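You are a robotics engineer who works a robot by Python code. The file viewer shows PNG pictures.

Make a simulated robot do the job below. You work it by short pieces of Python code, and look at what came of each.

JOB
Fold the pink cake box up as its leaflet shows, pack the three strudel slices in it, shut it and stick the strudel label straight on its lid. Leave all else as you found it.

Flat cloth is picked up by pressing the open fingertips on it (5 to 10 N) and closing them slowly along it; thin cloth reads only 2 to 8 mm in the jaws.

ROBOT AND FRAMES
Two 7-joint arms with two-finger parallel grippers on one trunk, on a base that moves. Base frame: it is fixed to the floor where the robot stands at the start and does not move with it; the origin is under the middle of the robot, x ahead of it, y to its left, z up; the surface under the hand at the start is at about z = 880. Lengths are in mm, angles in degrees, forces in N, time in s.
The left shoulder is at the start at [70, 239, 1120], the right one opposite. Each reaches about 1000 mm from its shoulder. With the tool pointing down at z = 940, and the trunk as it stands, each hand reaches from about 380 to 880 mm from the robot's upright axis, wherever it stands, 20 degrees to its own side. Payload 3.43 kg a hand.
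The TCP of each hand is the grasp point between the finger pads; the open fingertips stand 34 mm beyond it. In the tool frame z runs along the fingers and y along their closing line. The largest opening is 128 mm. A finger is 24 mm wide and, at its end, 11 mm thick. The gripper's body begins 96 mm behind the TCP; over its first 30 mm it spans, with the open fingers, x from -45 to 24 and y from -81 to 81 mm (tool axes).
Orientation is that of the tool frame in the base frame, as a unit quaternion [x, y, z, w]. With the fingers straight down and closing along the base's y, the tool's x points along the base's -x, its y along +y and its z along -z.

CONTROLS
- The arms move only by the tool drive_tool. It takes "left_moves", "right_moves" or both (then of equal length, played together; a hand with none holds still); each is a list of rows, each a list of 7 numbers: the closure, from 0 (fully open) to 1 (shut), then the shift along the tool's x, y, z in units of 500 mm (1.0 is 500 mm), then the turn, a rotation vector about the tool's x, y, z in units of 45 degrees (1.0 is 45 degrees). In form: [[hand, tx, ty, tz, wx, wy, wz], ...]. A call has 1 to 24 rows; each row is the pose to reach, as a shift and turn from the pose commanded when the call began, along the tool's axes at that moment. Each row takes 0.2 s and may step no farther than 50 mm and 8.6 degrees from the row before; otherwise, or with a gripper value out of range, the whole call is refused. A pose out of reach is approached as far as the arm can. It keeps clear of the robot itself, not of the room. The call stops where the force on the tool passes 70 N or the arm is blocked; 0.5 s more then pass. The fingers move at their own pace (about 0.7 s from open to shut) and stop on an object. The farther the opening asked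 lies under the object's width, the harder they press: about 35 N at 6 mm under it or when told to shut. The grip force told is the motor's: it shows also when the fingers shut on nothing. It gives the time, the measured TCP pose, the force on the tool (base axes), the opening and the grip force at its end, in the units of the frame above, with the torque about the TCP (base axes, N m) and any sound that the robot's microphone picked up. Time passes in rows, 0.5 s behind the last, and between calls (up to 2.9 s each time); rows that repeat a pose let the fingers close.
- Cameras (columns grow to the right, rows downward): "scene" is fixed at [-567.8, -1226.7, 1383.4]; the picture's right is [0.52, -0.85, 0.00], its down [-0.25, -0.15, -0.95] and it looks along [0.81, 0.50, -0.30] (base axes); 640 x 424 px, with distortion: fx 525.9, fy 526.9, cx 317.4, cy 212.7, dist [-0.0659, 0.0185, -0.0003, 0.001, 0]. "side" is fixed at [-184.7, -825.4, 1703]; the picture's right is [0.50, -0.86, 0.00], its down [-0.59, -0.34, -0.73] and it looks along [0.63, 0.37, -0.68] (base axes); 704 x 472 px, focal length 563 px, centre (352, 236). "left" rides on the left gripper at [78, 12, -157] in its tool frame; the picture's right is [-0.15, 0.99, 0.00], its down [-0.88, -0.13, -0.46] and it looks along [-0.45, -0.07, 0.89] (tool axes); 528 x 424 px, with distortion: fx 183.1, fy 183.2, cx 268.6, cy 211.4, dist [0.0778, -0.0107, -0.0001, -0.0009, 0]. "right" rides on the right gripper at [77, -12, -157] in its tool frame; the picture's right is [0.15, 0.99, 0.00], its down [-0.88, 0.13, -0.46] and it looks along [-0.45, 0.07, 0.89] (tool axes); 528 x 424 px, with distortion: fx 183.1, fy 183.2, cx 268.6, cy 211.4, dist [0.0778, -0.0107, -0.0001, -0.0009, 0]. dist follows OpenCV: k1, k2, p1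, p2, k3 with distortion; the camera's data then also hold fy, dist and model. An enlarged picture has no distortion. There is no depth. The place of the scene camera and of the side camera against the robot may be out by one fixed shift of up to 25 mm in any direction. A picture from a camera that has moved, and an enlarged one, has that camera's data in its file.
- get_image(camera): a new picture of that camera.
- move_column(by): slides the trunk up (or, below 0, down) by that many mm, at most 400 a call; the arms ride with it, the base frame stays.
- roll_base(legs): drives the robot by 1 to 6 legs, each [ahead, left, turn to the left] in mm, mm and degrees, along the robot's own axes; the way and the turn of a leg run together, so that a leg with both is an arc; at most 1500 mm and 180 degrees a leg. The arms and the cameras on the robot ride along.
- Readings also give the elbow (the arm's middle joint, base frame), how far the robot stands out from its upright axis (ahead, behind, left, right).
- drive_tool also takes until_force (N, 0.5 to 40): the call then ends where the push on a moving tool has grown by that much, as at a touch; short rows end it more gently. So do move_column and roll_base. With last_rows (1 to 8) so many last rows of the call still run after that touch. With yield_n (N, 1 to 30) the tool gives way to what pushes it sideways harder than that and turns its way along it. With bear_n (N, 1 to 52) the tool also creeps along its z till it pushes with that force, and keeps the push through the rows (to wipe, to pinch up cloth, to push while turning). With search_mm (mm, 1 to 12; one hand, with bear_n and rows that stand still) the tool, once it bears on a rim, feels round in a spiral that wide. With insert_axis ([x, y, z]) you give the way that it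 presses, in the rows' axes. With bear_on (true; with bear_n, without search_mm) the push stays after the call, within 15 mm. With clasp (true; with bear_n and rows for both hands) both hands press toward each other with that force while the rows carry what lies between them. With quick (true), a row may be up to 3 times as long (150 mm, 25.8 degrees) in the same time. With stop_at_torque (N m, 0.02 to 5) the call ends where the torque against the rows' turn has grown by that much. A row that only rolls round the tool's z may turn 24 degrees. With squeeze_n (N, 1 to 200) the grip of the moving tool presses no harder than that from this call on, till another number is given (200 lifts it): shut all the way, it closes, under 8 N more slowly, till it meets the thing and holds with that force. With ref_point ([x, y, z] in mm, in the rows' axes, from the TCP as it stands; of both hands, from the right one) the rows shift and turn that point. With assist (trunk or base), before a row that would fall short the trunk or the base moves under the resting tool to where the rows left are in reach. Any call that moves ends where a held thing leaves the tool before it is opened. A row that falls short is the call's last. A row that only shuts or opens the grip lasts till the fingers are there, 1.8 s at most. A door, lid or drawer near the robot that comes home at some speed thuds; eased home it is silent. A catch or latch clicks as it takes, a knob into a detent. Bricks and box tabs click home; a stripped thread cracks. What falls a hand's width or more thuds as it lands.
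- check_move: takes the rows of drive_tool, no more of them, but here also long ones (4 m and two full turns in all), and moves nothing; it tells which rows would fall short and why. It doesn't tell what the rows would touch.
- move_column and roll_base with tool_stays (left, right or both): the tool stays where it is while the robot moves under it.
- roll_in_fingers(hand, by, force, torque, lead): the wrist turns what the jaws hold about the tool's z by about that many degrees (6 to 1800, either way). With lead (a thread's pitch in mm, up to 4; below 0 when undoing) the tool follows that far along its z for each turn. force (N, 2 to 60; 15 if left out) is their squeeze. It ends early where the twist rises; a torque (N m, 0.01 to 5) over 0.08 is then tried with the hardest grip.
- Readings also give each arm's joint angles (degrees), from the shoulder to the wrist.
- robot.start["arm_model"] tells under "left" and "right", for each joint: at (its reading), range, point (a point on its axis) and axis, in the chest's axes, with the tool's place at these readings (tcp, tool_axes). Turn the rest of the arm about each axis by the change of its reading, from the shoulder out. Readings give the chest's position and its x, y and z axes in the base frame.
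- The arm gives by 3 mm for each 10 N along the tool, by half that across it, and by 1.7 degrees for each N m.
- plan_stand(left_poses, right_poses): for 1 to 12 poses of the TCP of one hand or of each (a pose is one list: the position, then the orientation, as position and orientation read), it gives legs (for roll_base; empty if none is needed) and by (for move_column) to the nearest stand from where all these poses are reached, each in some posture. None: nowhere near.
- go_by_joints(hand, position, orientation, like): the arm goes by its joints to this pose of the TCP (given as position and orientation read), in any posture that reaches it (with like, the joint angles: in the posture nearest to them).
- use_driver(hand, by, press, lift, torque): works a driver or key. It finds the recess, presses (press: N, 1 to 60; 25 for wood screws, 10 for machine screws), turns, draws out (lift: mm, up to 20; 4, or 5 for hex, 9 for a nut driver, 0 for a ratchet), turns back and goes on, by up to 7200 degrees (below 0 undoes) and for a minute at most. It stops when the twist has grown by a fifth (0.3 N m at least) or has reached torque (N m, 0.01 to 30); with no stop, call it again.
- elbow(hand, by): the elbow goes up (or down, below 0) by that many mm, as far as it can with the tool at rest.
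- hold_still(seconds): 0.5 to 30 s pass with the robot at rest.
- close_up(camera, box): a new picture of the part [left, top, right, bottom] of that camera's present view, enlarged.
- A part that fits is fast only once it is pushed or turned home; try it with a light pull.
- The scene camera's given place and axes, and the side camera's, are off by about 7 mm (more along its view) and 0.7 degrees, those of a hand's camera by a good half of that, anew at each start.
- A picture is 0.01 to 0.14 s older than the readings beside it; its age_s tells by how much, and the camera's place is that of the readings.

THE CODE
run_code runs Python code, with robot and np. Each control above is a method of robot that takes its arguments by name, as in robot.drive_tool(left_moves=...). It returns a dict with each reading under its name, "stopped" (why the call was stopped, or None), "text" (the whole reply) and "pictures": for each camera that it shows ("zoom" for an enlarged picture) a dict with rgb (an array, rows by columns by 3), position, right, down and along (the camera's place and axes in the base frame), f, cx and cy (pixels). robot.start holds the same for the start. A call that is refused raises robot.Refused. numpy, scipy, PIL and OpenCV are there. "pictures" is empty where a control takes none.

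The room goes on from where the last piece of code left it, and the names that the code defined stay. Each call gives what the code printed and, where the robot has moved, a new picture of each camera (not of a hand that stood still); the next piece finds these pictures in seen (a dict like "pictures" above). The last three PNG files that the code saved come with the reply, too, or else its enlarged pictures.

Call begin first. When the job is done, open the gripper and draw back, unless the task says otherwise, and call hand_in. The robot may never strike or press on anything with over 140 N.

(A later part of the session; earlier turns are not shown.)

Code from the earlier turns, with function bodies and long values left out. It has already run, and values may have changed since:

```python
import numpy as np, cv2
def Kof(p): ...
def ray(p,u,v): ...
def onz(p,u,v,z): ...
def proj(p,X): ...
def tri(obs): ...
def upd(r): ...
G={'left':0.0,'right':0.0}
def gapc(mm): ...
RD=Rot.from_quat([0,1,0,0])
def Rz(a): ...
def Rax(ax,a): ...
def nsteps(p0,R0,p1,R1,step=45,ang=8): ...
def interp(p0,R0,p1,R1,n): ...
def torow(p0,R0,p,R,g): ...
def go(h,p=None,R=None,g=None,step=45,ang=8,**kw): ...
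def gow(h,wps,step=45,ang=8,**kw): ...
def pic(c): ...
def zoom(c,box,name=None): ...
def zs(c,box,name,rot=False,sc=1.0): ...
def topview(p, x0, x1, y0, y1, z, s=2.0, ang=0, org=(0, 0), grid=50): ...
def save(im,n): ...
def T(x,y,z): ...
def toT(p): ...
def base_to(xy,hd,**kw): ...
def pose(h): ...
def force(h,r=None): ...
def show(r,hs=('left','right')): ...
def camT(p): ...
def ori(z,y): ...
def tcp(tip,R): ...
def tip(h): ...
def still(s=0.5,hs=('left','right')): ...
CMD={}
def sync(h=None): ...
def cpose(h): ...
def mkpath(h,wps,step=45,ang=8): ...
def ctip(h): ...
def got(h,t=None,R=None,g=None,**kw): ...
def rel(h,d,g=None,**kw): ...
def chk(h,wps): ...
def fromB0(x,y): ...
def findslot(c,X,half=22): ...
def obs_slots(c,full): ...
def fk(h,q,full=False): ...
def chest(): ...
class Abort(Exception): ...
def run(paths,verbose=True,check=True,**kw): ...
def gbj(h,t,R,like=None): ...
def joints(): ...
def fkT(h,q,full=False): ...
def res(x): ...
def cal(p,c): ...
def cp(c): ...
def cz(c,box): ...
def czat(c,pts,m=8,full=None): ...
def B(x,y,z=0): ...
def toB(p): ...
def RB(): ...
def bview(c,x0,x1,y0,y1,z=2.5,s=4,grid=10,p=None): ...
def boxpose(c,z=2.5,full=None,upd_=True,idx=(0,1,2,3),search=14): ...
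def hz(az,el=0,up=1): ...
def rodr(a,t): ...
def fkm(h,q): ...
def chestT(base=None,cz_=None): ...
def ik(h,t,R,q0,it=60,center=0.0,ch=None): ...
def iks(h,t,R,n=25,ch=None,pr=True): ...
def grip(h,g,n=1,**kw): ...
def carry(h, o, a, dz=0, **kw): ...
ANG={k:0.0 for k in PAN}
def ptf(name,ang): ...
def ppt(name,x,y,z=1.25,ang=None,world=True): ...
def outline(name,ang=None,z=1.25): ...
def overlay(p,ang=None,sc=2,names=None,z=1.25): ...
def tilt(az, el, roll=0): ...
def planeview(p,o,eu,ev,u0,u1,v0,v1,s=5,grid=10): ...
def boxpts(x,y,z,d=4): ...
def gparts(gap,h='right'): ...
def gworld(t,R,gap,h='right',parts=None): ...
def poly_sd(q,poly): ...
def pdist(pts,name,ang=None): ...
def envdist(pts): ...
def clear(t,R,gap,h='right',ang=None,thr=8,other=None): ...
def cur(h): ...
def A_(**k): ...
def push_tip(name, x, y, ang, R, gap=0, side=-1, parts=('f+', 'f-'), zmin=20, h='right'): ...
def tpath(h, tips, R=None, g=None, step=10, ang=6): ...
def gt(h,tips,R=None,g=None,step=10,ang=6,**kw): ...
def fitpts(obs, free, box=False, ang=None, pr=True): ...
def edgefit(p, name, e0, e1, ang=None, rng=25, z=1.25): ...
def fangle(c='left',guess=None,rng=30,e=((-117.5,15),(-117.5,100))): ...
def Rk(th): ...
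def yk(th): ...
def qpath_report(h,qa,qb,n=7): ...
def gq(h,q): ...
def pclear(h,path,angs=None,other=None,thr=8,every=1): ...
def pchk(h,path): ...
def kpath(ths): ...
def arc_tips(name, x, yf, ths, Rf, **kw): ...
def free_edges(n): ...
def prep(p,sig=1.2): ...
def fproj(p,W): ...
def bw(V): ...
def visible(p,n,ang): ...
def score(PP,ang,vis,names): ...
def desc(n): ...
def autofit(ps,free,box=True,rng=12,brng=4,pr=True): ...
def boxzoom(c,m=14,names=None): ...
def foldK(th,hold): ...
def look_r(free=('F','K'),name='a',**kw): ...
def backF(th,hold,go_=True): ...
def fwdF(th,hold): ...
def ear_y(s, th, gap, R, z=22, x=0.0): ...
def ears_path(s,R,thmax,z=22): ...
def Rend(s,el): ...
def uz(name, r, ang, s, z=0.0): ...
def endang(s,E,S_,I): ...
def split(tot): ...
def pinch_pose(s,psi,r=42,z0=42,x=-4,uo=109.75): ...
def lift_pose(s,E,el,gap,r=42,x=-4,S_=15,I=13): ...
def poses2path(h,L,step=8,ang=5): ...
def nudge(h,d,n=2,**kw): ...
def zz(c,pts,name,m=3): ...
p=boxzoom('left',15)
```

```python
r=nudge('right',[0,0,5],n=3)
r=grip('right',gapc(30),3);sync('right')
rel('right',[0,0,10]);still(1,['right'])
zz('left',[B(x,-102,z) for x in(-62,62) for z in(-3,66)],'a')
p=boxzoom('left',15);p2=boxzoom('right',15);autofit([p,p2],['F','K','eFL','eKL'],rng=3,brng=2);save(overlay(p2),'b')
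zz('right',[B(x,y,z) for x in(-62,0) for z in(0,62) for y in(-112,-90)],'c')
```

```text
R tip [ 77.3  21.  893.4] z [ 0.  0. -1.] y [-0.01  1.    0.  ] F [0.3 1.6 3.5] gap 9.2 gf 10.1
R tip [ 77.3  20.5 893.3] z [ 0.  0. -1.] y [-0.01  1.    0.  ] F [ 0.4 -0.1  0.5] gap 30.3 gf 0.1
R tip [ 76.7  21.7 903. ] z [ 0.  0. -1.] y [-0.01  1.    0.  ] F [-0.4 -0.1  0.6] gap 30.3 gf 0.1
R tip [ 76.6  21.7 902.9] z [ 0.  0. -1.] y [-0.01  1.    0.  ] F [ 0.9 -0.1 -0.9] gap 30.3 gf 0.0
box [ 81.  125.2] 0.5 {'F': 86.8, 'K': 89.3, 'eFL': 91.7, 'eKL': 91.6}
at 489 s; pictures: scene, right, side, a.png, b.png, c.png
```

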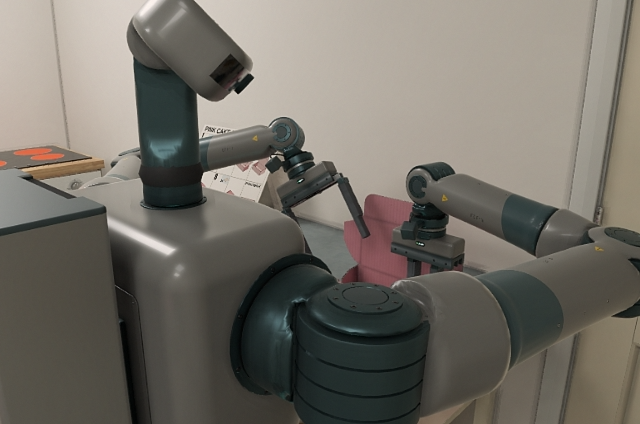

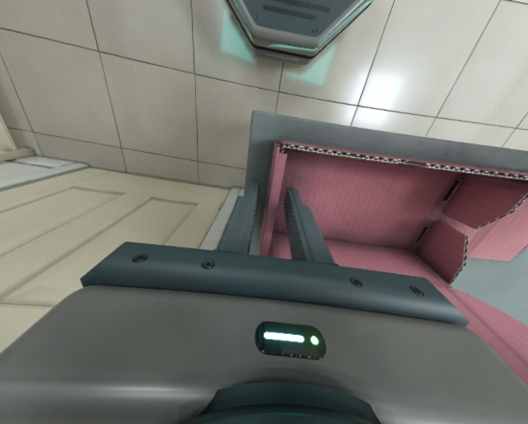

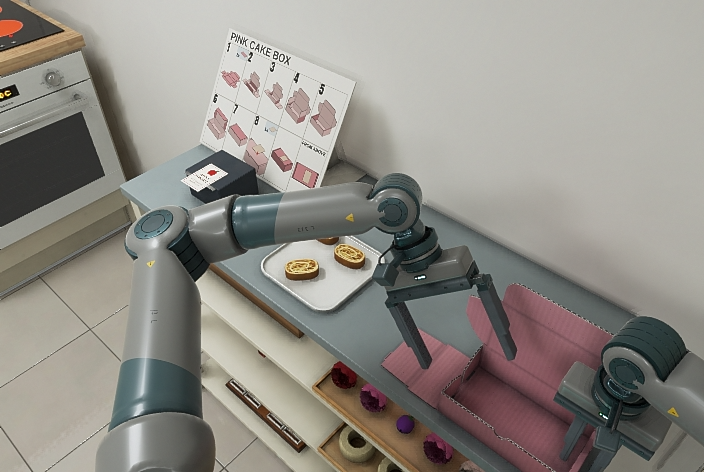

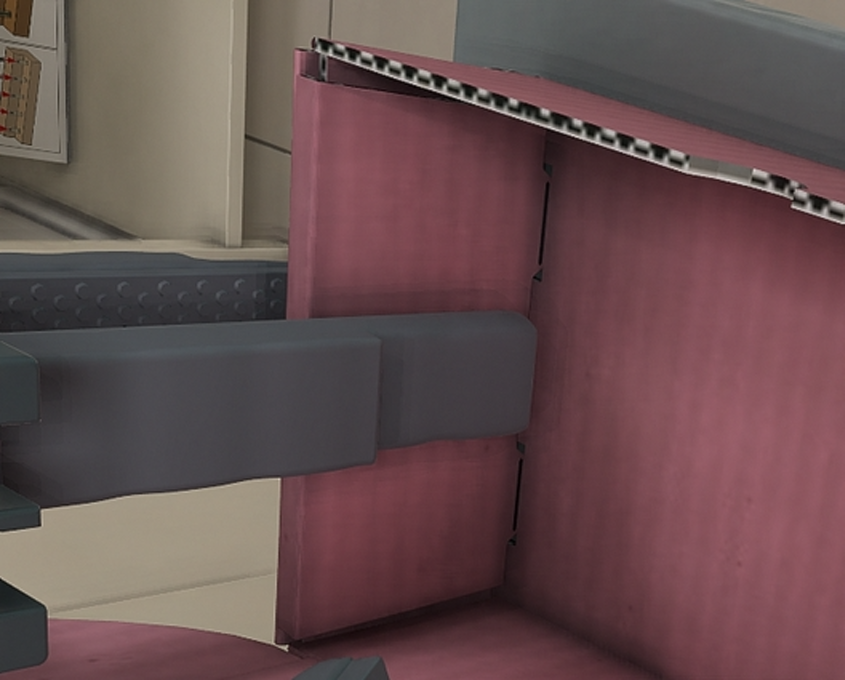

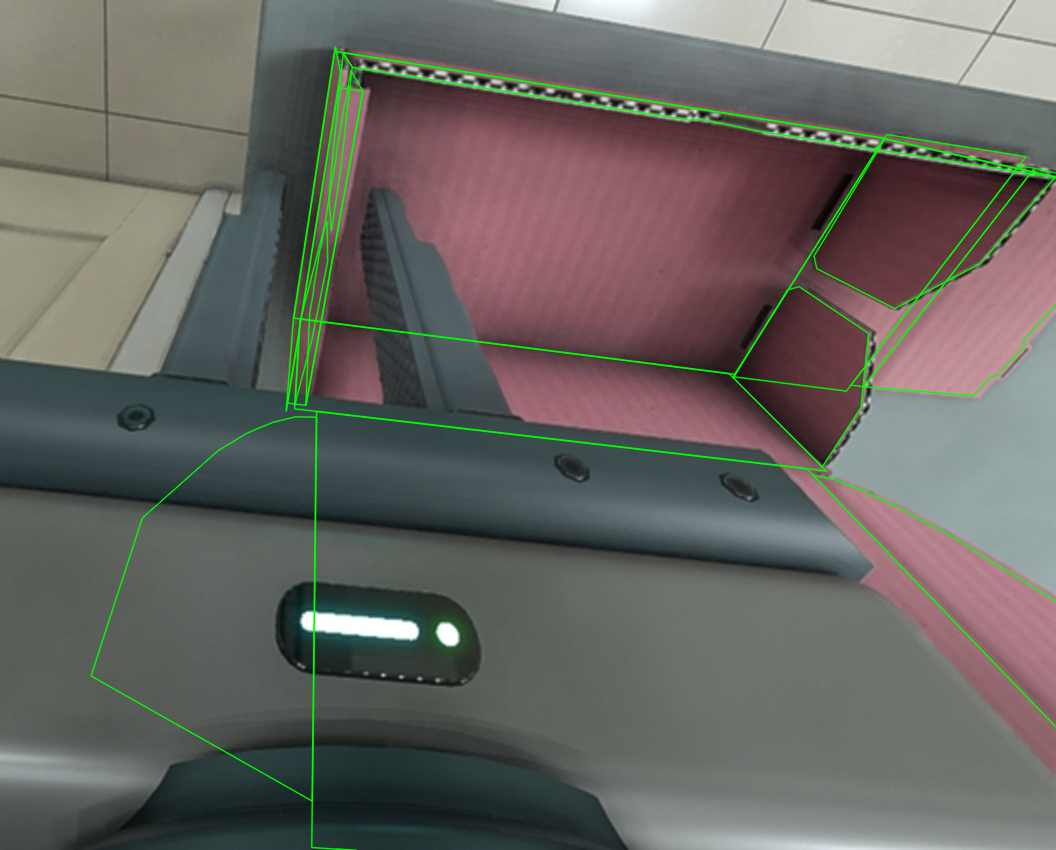

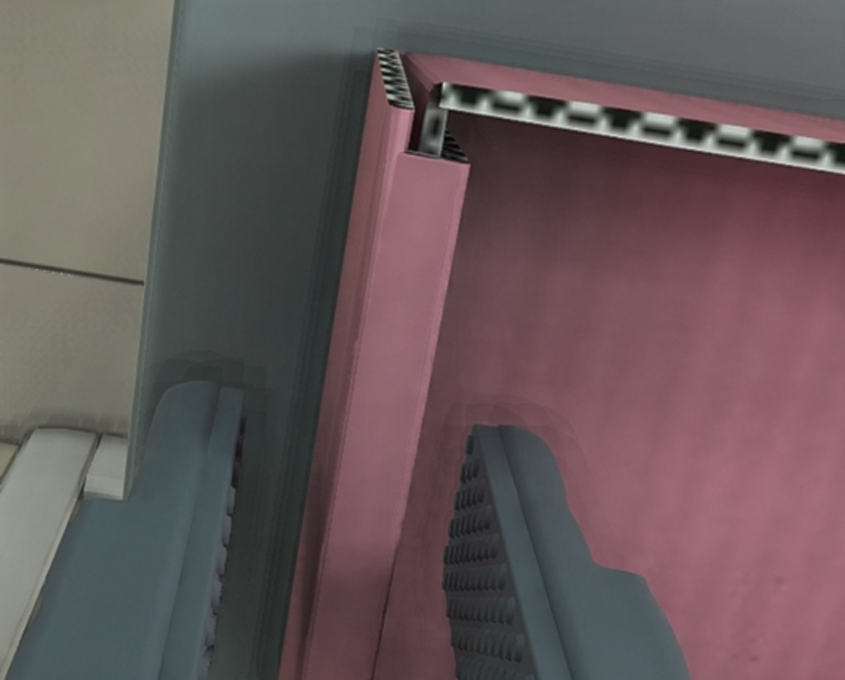

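```python
RL1=RB()*tilt(-90,25,180)
pa=tpath('left',[(B(-20,230,150),Rz(40)*RD,1.0),(B(0,260,110),RB()*tilt(-90,60,180)),(B(0,262,70),RL1)],step=30,ang=8)
pclear('left',pa,other=cur('right'),thr=10,every=2)
run({'left':pa})
got('right',B(-4,-105.3,22),RB()*RD,step=5)
r=grip('right',gapc(4),4,squeeze_n=18)
p0,R0=CMD['right'];pv=B(0,-110,0);ax=RB().apply([1,0,0])
def tiltpose(a): return (pv+Rax(ax,a).apply(p0-pv)+[0,0,0.3*(a>0)],Rax(ax,a)*R0,G['right'])
r=run({'right':[tiltpose(a) for a in np.linspace(1,9,9)]})
still(0.5,['right'])
p=cp('left');save(overlay(p),'a')
pS=czat('side',[B(x,y,z) for x in(-70,70) for y in(100,240) for z in(0,60)]);save(overlay(pS,sc=1.5),'b')
```

```text
L tip [ 77.5 385.9 949.4] z [ 0.01 -0.91 -0.42] y [-1.   -0.01 -0.  ] F [ 0.6 -0.1  0.1] gap 0.0 gf 27.1
R tip [ 77.9  19.9 900.6] z [ 0.  0. -1.] y [-0.01  1.    0.  ] F [ 0.5 -0.1 -0.6] gap 30.3 gf 0.0
R tip [ 77.8  19.9 901. ] z [-0. -0. -1.] y [-0.01  1.   -0.  ] F [ 0.9 -0.  -0.4] gap 8.6 gf 24.8
R tip [ 78.3  16.2 901.9] z [-0.    0.15 -0.99] y [-0.01  0.99  0.15] F [-0.8  0.4 -0.1] gap 8.7 gf 24.7
R tip [ 78.3  16.3 901.9] z [-0.    0.15 -0.99] y [-0.01  0.99  0.15] F [-0.2 -0.4  0.1] gap 8.7 gf 24.2
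at 499 s; pictures: scene, right, left, side, a.png, b.png
```

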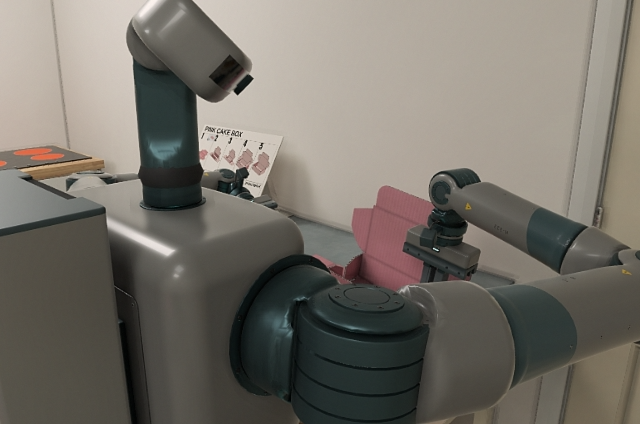

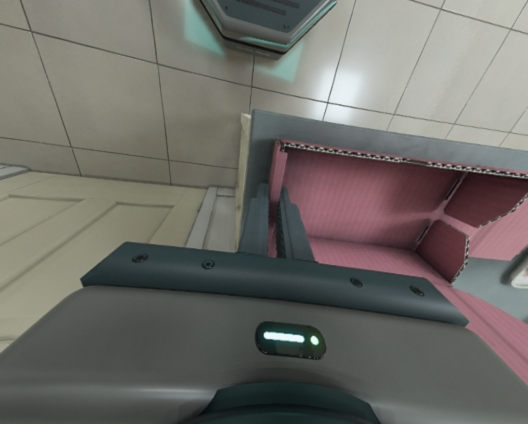

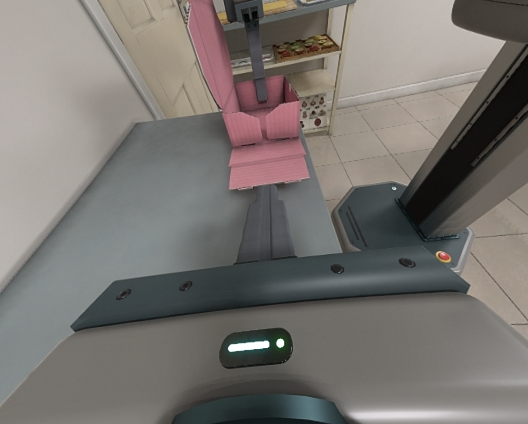

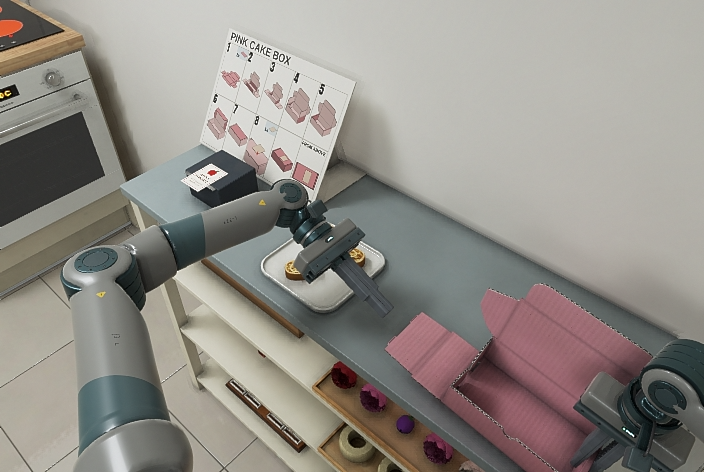

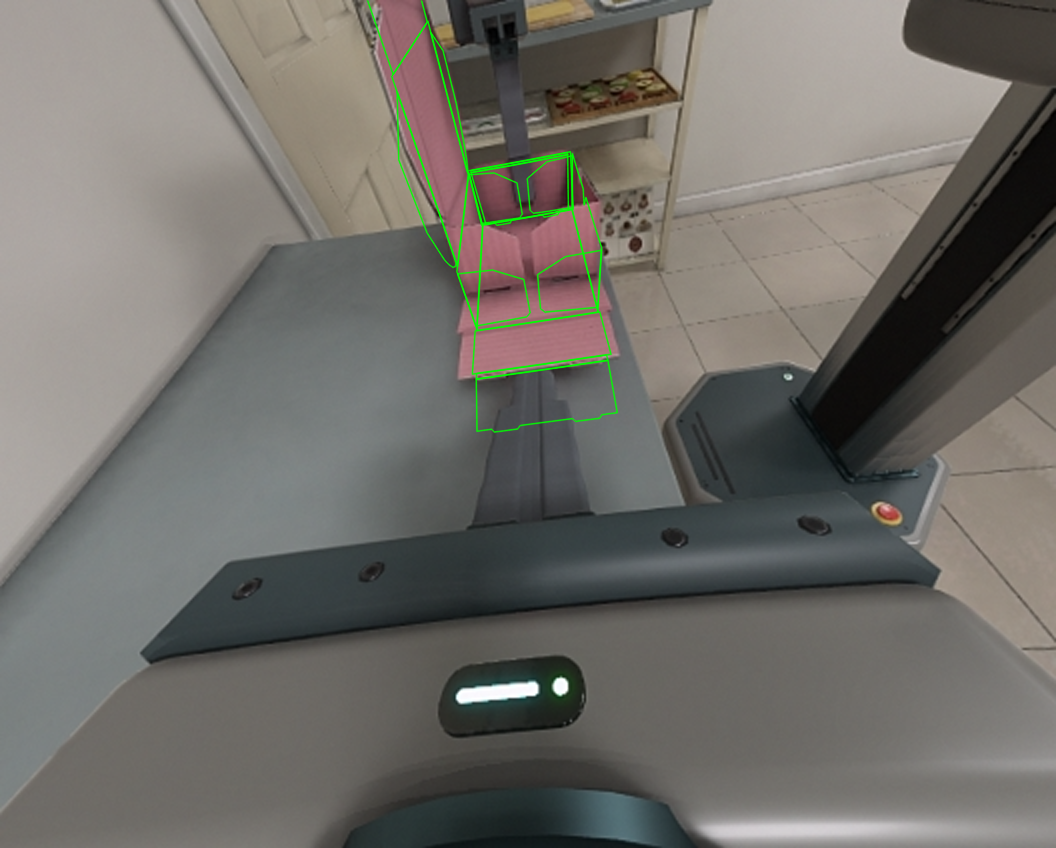

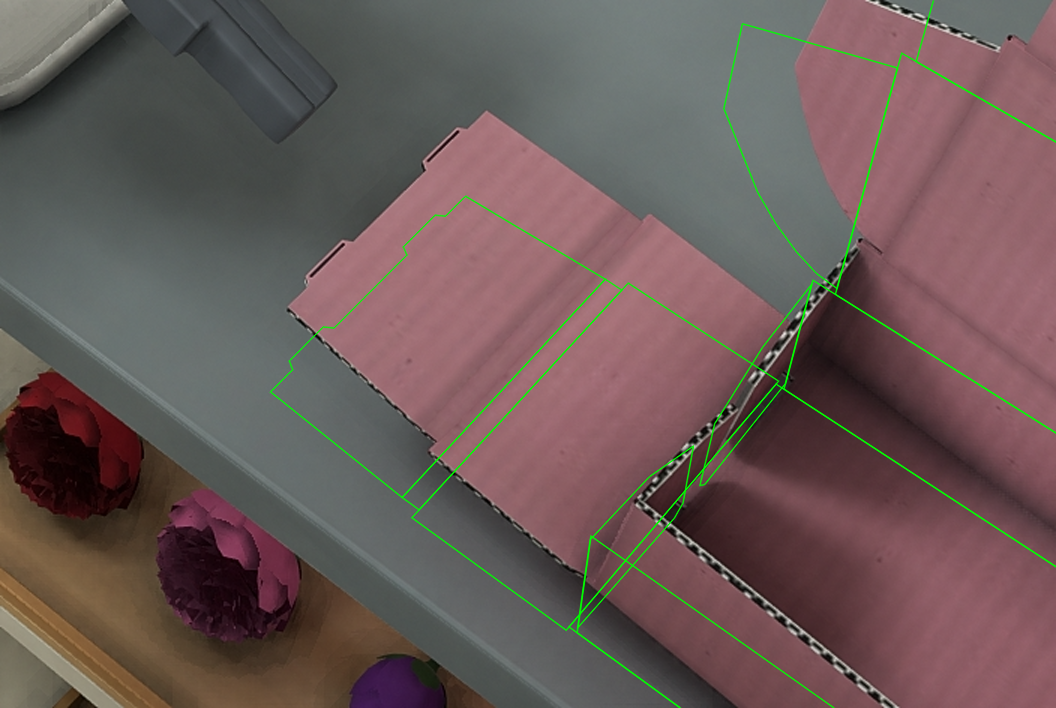

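```python
X1,e1=tri([(pS,487/1.5,111/1.5),(p,459/2,378/2)]);X2,e2=tri([(pS,288/1.5,308/1.5),(p,619/2,355/2)]);print(toB(X1),e1,toB(X2),e2)
if min(toB(X1)[2],toB(X2)[2])>40:
    gt('left',[B(0,252,45),B(0,243,18),B(0,208,16)],RL1,step=10)
    r=run({'right':[tiltpose(a) for a in np.linspace(8,0,9)]})
    r=nudge('right',[0,0,-1.5])
    still(0.5)
    ANG.update(EL=12,SL=5,IL=5)
    p=boxzoom('left',20);autofit([p,boxzoom('right',15)],['EL','SL','IL'],rng=8,brng=3);save(overlay(p),'a')
```

```text
[ 51.66 226.13  52.57] [0.5, 0.5] [-54.15 226.01  52.48] [0.3, 0.3]
L tip [ 80.1 332.5 895.6] z [ 0.01 -0.91 -0.42] y [-1.   -0.01 -0.  ] F [ 0.9 -0.1 -0.9] gap 0.0 gf 27.2
R tip [ 78.2  19.2 901.1] z [ 0.  0. -1.] y [-0.01  1.    0.  ] F [-0.1 -0.1  0.7] gap 8.6 gf 24.7
R tip [ 77.7  18.9 900.6] z [-0.  0. -1.] y [-0.01  1.    0.  ] F [1.2 0.1 2.3] gap 8.6 gf 24.3
L tip [ 80.4 332.8 895.1] z [ 0.01 -0.91 -0.42] y [-1.   -0.01 -0.  ] F [-0.6 -0.   0. ] gap 0.0 gf 27.0
R tip [ 77.7  18.9 900.6] z [-0.  0. -1.] y [-0.01  1.    0.  ] F [0.9 0.5 0.8] gap 8.7 gf 24.4
box [ 80.9 125.3] 0.7 {'EL': 18.1, 'SL': -3.6, 'IL': 4.0}
at 505 s; pictures: scene, right, left, side, a.png
```

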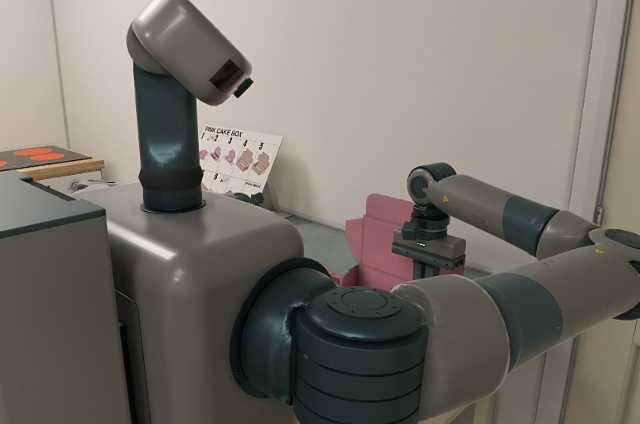

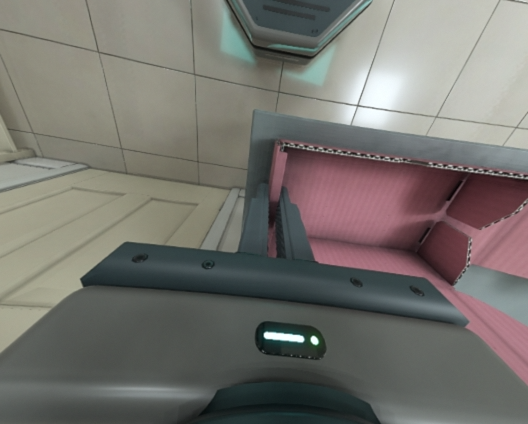

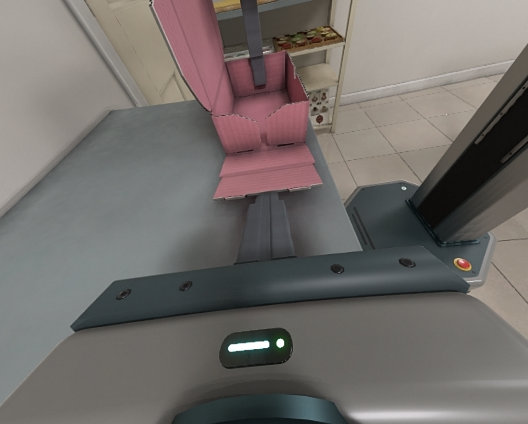

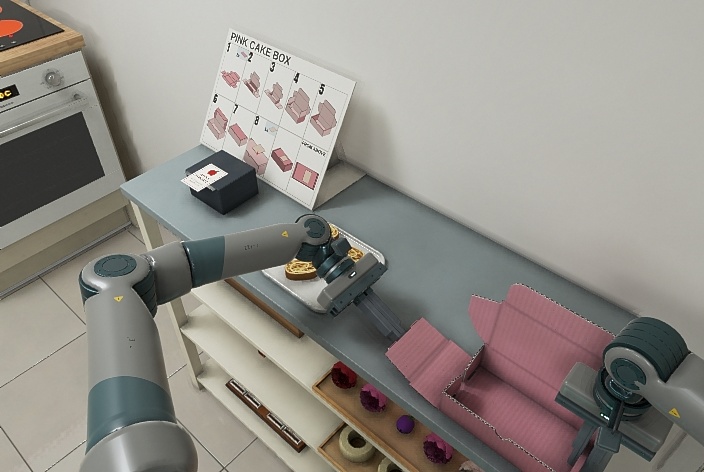

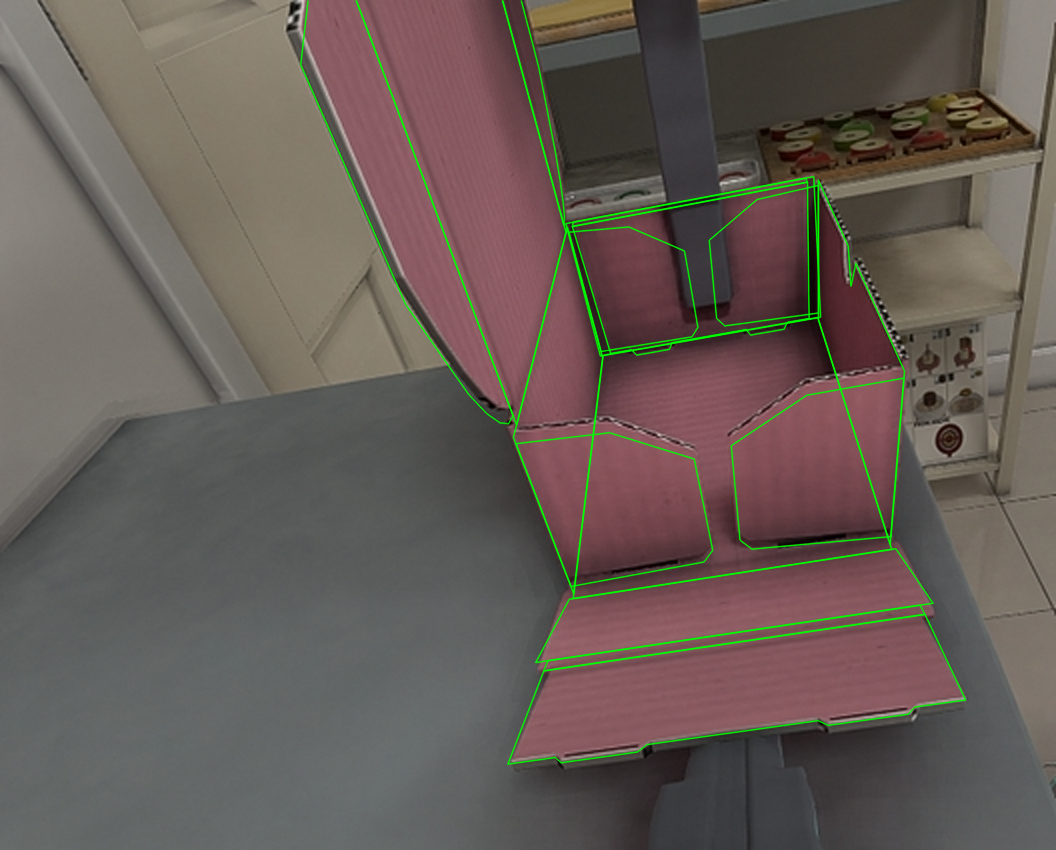

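```python
r=run({'right':[tiltpose(a) for a in(-0.7,-1.4)]})
def liftL(E):
    a=endang(1,E,7,10);Rm,tt=ptf('IL',a);t=push_tip('IL',-2,174.8+38,a,RL1);return t,RL1,0,a
L=[liftL(E) for E in(22,30,40,50,60,70,80,88,92)]
for t,R,g,a in L[::2]: print(np.round(toB(t)),clear(t,R,0,'left',a,other=cur('right'),thr=7))
run({'left':poses2path('left',L[:4])});run({'left':poses2path('left',L[4:])})
still(5)
ANG.update(L[-1][3]);p=boxzoom('right',15,['EL','IL','eFL','eKL']);autofit([p,boxzoom('left',15)],['EL','SL','IL'],rng=8,box=False);save(overlay(p),'a')
gt('left',[L[-2][0],L[-3][0],L[-4][0],L[-4][0]+[0,55,10]],step=10)
ANG.update(EL=62,SL=2,IL=2);p=boxzoom('left',25);autofit([p,boxzoom('side',15)],['EL','SL','IL'],rng=10,box=False);save(overlay(p),'b')
```

```text
R tip [ 78.4  19.2 901.7] z [-0.   -0.02 -1.  ] y [-0.01  1.   -0.02] F [-1.  -0.5  0.3] gap 8.7 gf 24.3
[ -2. 204.  39.] f+/IL:0.0 f-/IL:0.0
[ -2. 185.  65.] f+/IL:0.0 f-/IL:0.0
[ -2. 156.  85.] f+/IL:0.0 f-/IL:0.0
[ -2. 121.  95.] f+/IL:0.0 f-/IL:0.0
[-2. 98. 96.] f+/IL:0.0 f-/IL:0.0
L tip [ 77.4 297.9 956.7] z [ 0.01 -0.91 -0.42] y [-1.   -0.01 -0.  ] F [ 0.7  1.3 -1.1] gap 0.0 gf 26.9
L tip [ 77.9 223.5 976.5] z [ 0.01 -0.91 -0.42] y [-1.   -0.01 -0.  ] F [ 0.3  1.2 -0.9] gap 0.0 gf 26.5
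L tip [ 77.8 223.2 976.8] z [ 0.01 -0.91 -0.42] y [-1.   -0.01 -0.  ] F [0.3 2.4 0. ] gap 0.0 gf 27.4
R tip [ 78.5  19.6 901.7] z [-0.   -0.02 -1.  ] y [-0.01  1.   -0.02] F [ 0.2 -2.6  0.4] gap 8.7 gf 25.1
box [ 80.9 125.3] 0.7 {'EL': 87.2, 'SL': 14.6, 'IL': 11.7}
L tip [ 76.1 317.9 981.3] z [ 0.01 -0.91 -0.42] y [-1.   -0.01 -0.  ] F [-0.5 -0.3 -1.2] gap 0.0 gf 26.9
box [ 80.9 125.3] 0.7 {'EL': 66.7, 'SL': 1.3, 'IL': 1.8}
at 519 s; pictures: scene, left, side, a.png, b.png
```

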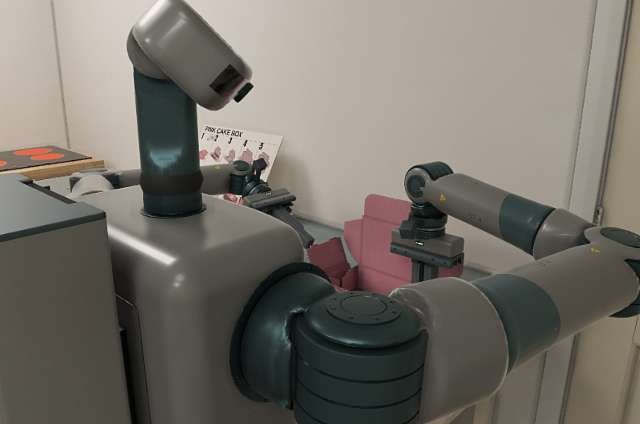

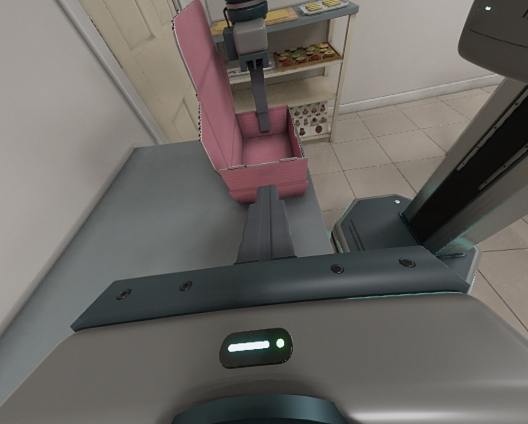

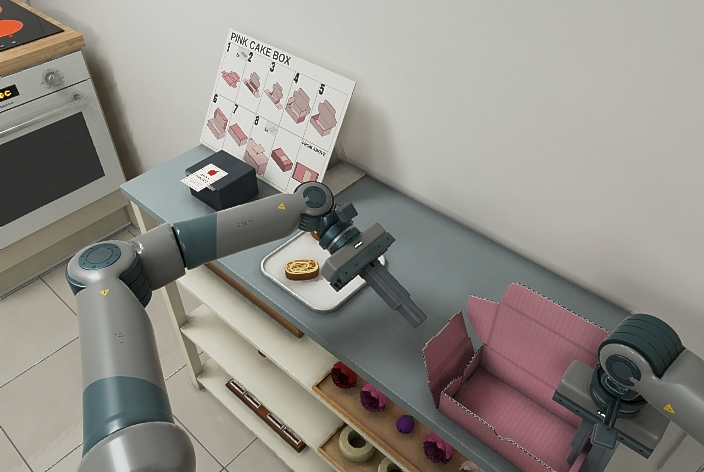

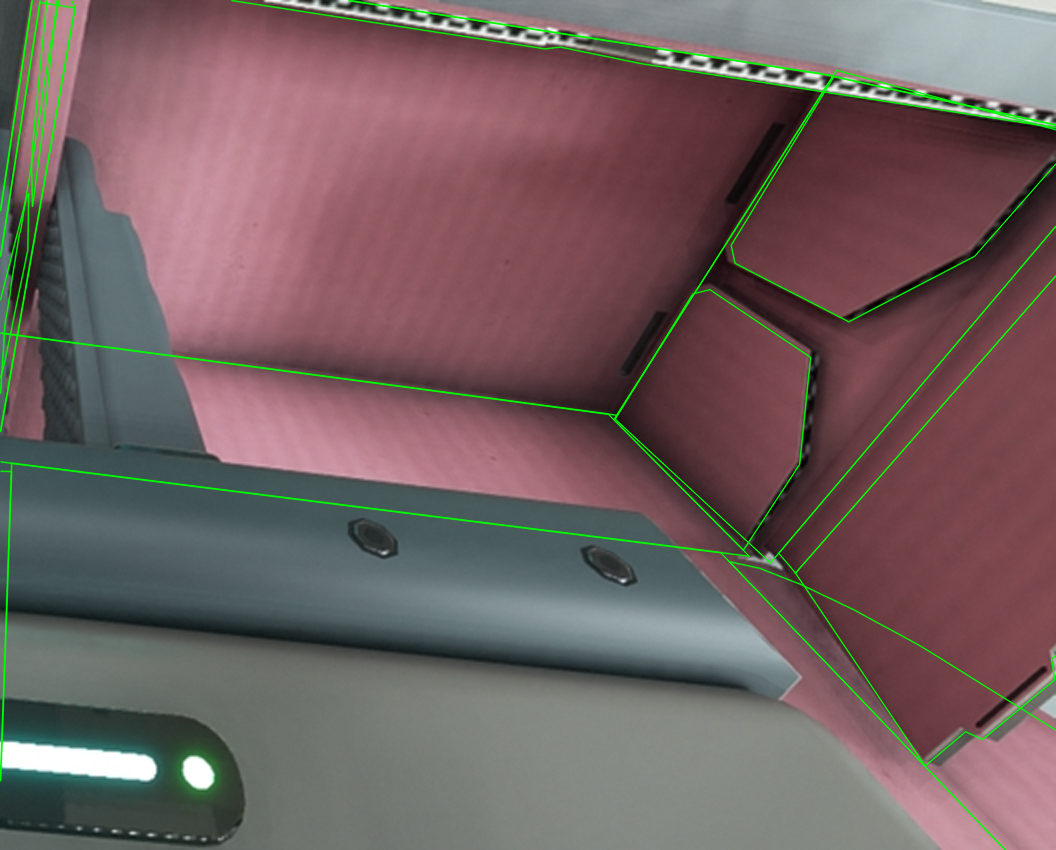

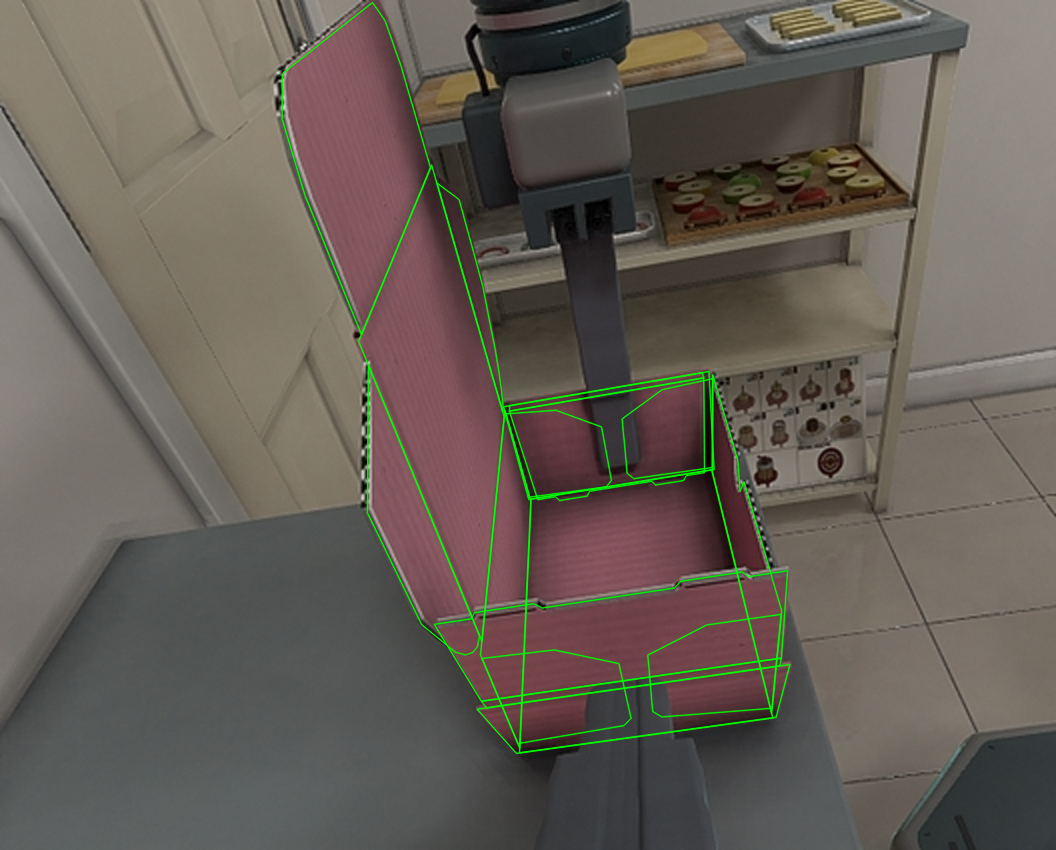

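```python
L0=[lift_pose(1,E,20,60,S_=S_,I=I) for E,S_,I in((58,0,0),(68,2,2),(76,4,6),(83,5,11),(88,9,12))]
L1=[pinch_pose(1,psi,uo=110.3) for psi in(120,135,150,165,180)]
L2=[pinch_pose(1,psi,uo=110.3) for psi in(188,195,203,210,218,225,233,240,245,250)]
for t,R,g,a,el in L0+L1+L2[::3]: print(np.round(toB(t)),round(g),round(el),clear(t,R,g,'left',a,other=cur('right'),thr=4))
pa=tpath('left',[(B(-4,215,100),Rend(1,22),gapc(60))],step=20,ang=8)
pclear('left',pa,thr=10)
full=pa+[(tcp(t,R),R,gapc(g)) for t,R,g,a,el in L0+L1+L2[::2]]
pchk('left',full);joints()
```

```text
[ -4. 178.  54.] 60 20 f-/IL:0.0
[ -4. 159.  66.] 60 20 f-/IL:0.0
[ -4. 141.  72.] 60 20 f-/IL:0.0
[ -4. 123.  76.] 60 20 f-/IL:0.0
[ -4. 109.  76.] 60 20 f-/IL:0.0
[-4. 98. 73.] 67 21 f+/EL:0.6 f-/IL:0.0
[-4. 94. 70.] 65 31 f+/EL:0.6 f-/IL:0.0
[-4. 90. 65.] 62 42 f+/EL:0.6 f-/IL:0.0
[-4. 87. 60.] 59 52 f+/EL:0.6 f-/IL:0.0
[-4. 86. 54.] 55 64 f+/EL:0.6 f-/IL:0.0
[-4. 86. 51.] 52 70 f+/EL:0.6 f-/IL:0.0
[-4. 88. 43.] 45 88 f+/EL:0.6 f+/SL:2.0 f-/IL:0.0 hands:32
[-4. 93. 29.] 35 90 f+/EL:0.6 f+/SL:1.6 f-/IL:0.0 hands:32
[-4. 98. 22.] 24 90 f+/EL:0.5 f+/SL:1.8 f-/IL:0.0 hands:37
every row is in reach
left [75.7, 70.3, -76.7, 93.2, -31.6, 69.8, -80.4] elbow [-254.  656. 1100.]
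right [87.4, 16.5, -80.6, 99.8, -91.2, 99.8, -96.9] elbow [   6. -306. 1121.]
at 519 s; pictures: scene, side
```

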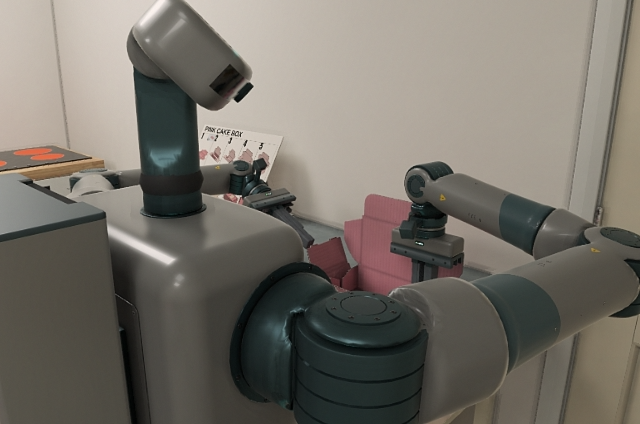

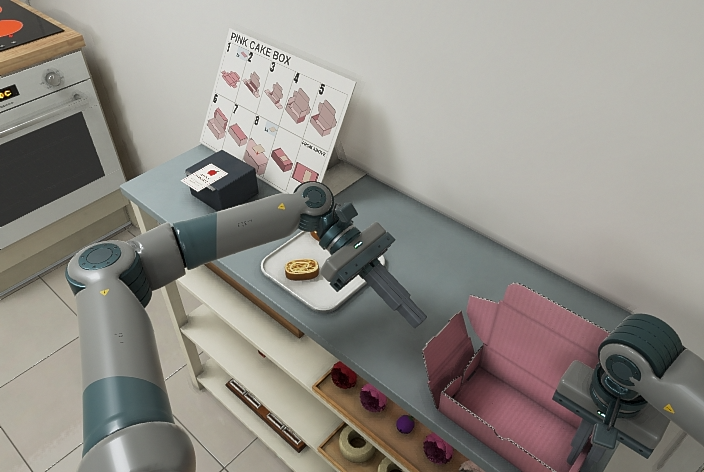

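```python
run({'left':pa},squeeze_n=30)
gt('left',[(B(-4,180,70),Rend(1,20))],step=12)
run({'left':poses2path('left',L0[1:],step=7)})
pa=poses2path('left',L1,step=6,ang=4)
run({'left':pa[:len(pa)//2]});run({'left':pa[len(pa)//2:]});joints();print(force('right'))
ANG.update(L1[-1][3])
p=boxzoom('left',15,['EL','IL','eFL','eKL']);save(overlay(p),'a');save(cv2.resize(p['rgb'],None,fx=2,fy=2),'b')
```

```text
L tip [ 73.8 340.1 979.7] z [ 0.01 -0.93 -0.37] y [-0.01  0.37 -0.93] F [-0.4  0.3 -0.5] gap 60.1 gf 0.0
L tip [ 75.2 305.  952.2] z [ 0.01 -0.94 -0.34] y [-0.    0.34 -0.94] F [-0.7  0.1  1.2] gap 60.1 gf 0.0
L tip [ 75.  234.8 956.2] z [ 0.01 -0.94 -0.34] y [-0.    0.34 -0.94] F [-0.5  2.2 -1.3] gap 59.9 gf 0.1
L tip [ 76.8 216.8 946.2] z [ 0.01 -0.79 -0.62] y [-0.01  0.62 -0.79] F [-0.1  2.2  0.9] gap 62.4 gf 0.2
L tip [ 75.9 211.3 933.7] z [ 0.   -0.44 -0.9 ] y [-0.01  0.9  -0.44] F [1.2 0.3 1.7] gap 55.4 gf 0.4
left [85.6, 53.1, -78.2, 110.2, -75.5, 76.5, -123.7] elbow [-143.  587. 1129.]
right [86.9, 16.5, -81.0, 99.8, -91.8, 99.4, -96.8] elbow [   3. -305. 1125.]
[-0.96 -1.74  0.8 ]
at 530 s; pictures: scene, left, side, a.png, b.png
```

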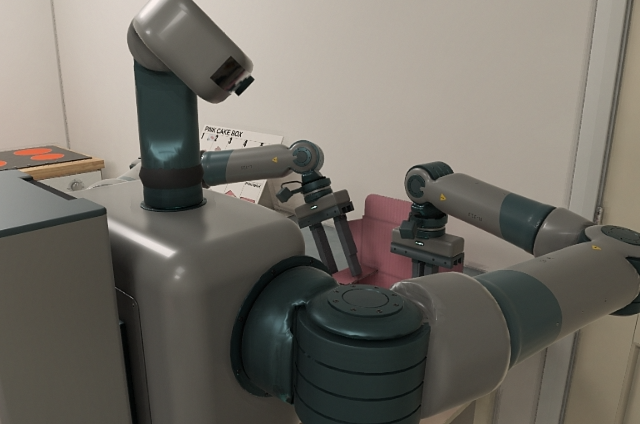

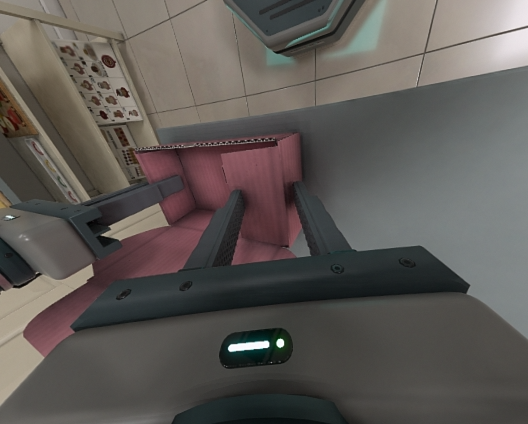

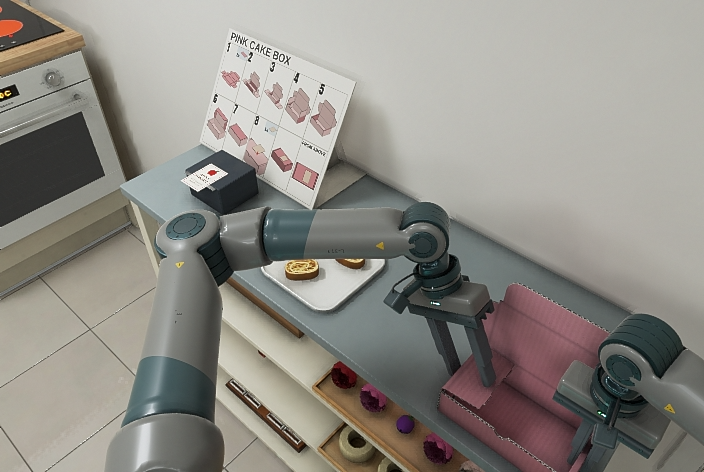

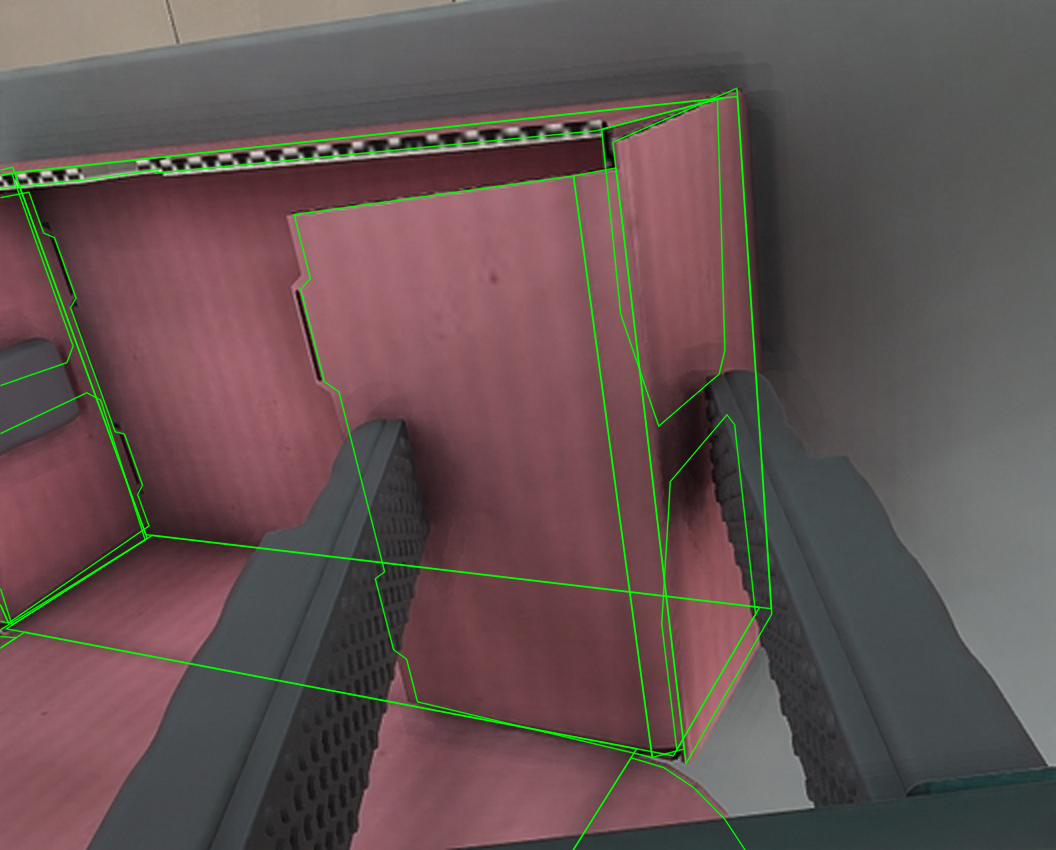

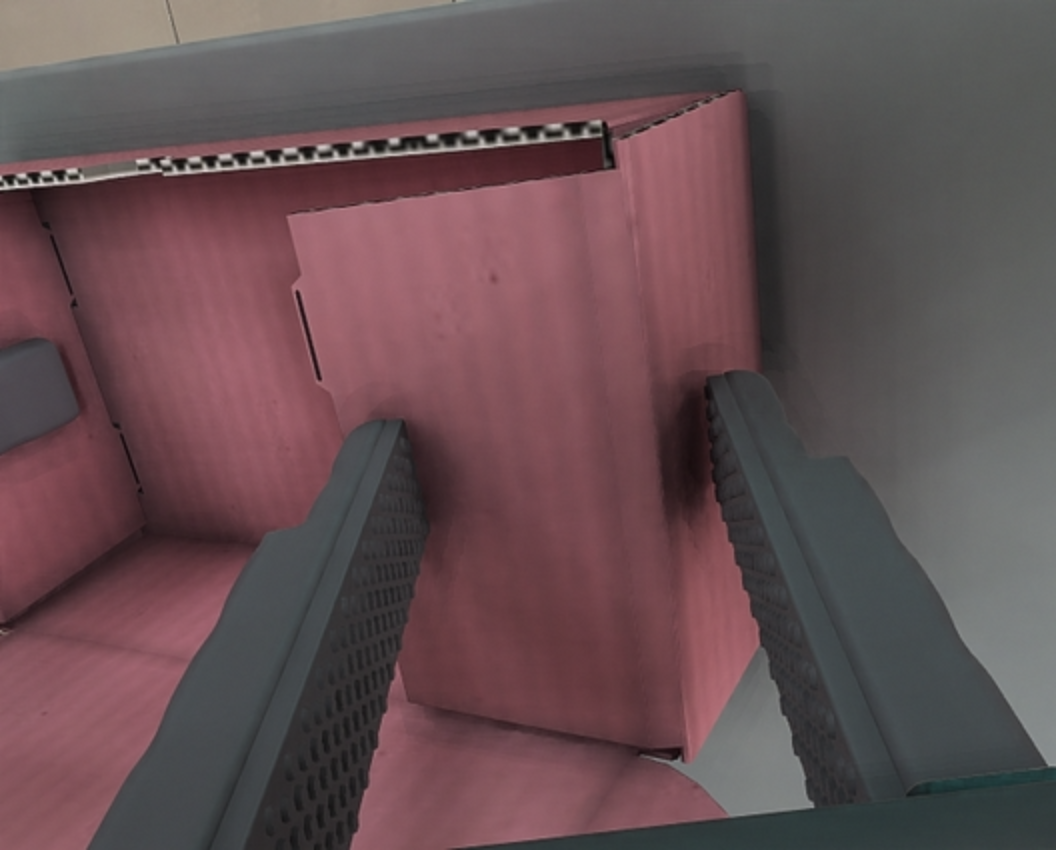

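```python
L2=[pinch_pose(1,psi,uo=110.3) for psi in(188,195,203,210,218,225,233,240)]
pa=poses2path('left',L2,step=5,ang=4)
run({'left':pa[:len(pa)//2]});run({'left':pa[len(pa)//2:]})
run({'right':[tiltpose(0)[:2]+(gapc(30),)]*3});sync('right')
R=Rend(1,90)
pa=[(tcp(B(-4,110-g/2,z),R),R,gapc(g)) for g,z in((27,25.5),(24,25),(21,25),(18,25.3),(15,25.8),(12,26.2),(9,26.5)) for _ in range(2)]
r=run({'left':pa})
r=grip('left',gapc(4),4)
ANG.update(EL=90,SL=85,IL=95)
zz('right',[B(x,102,z) for x in(-50,50) for z in(-3,12)],'a')
zz('left',[B(x,y,z) for x in(-62,0) for z in(0,62) for y in(112,90)],'c')
```

```text
L tip [ 76.5 211.2 926.3] z [ 0.   -0.13 -0.99] y [-0.02  0.99 -0.13] F [ 1.2 -0.8  2.1] gap 47.7 gf 0.7
L tip [ 76.5 219.8 906. ] z [-0.  0. -1.] y [-0.01  1.    0.  ] F [ 1.  -1.2  1.5] gap 30.6 gf 0.2
R tip [ 77.5  19.9 900.3] z [-0. -0. -1.] y [-0.01  1.   -0.  ] F [-1.   0.2 -1.2] gap 29.6 gf 0.0
L tip [ 76.2 230.3 906.8] z [-0.   -0.01 -1.  ] y [-0.01  1.   -0.01] F [ 0.2 -0.9  1.1] gap 17.4 gf 25.3
L tip [ 76.2 230.3 906.9] z [-0.   -0.01 -1.  ] y [-0.01  1.   -0.01] F [ 0.  -0.6  2. ] gap 17.0 gf 25.1
at 539 s; pictures: scene, right, left, side, a.png, c.png
```

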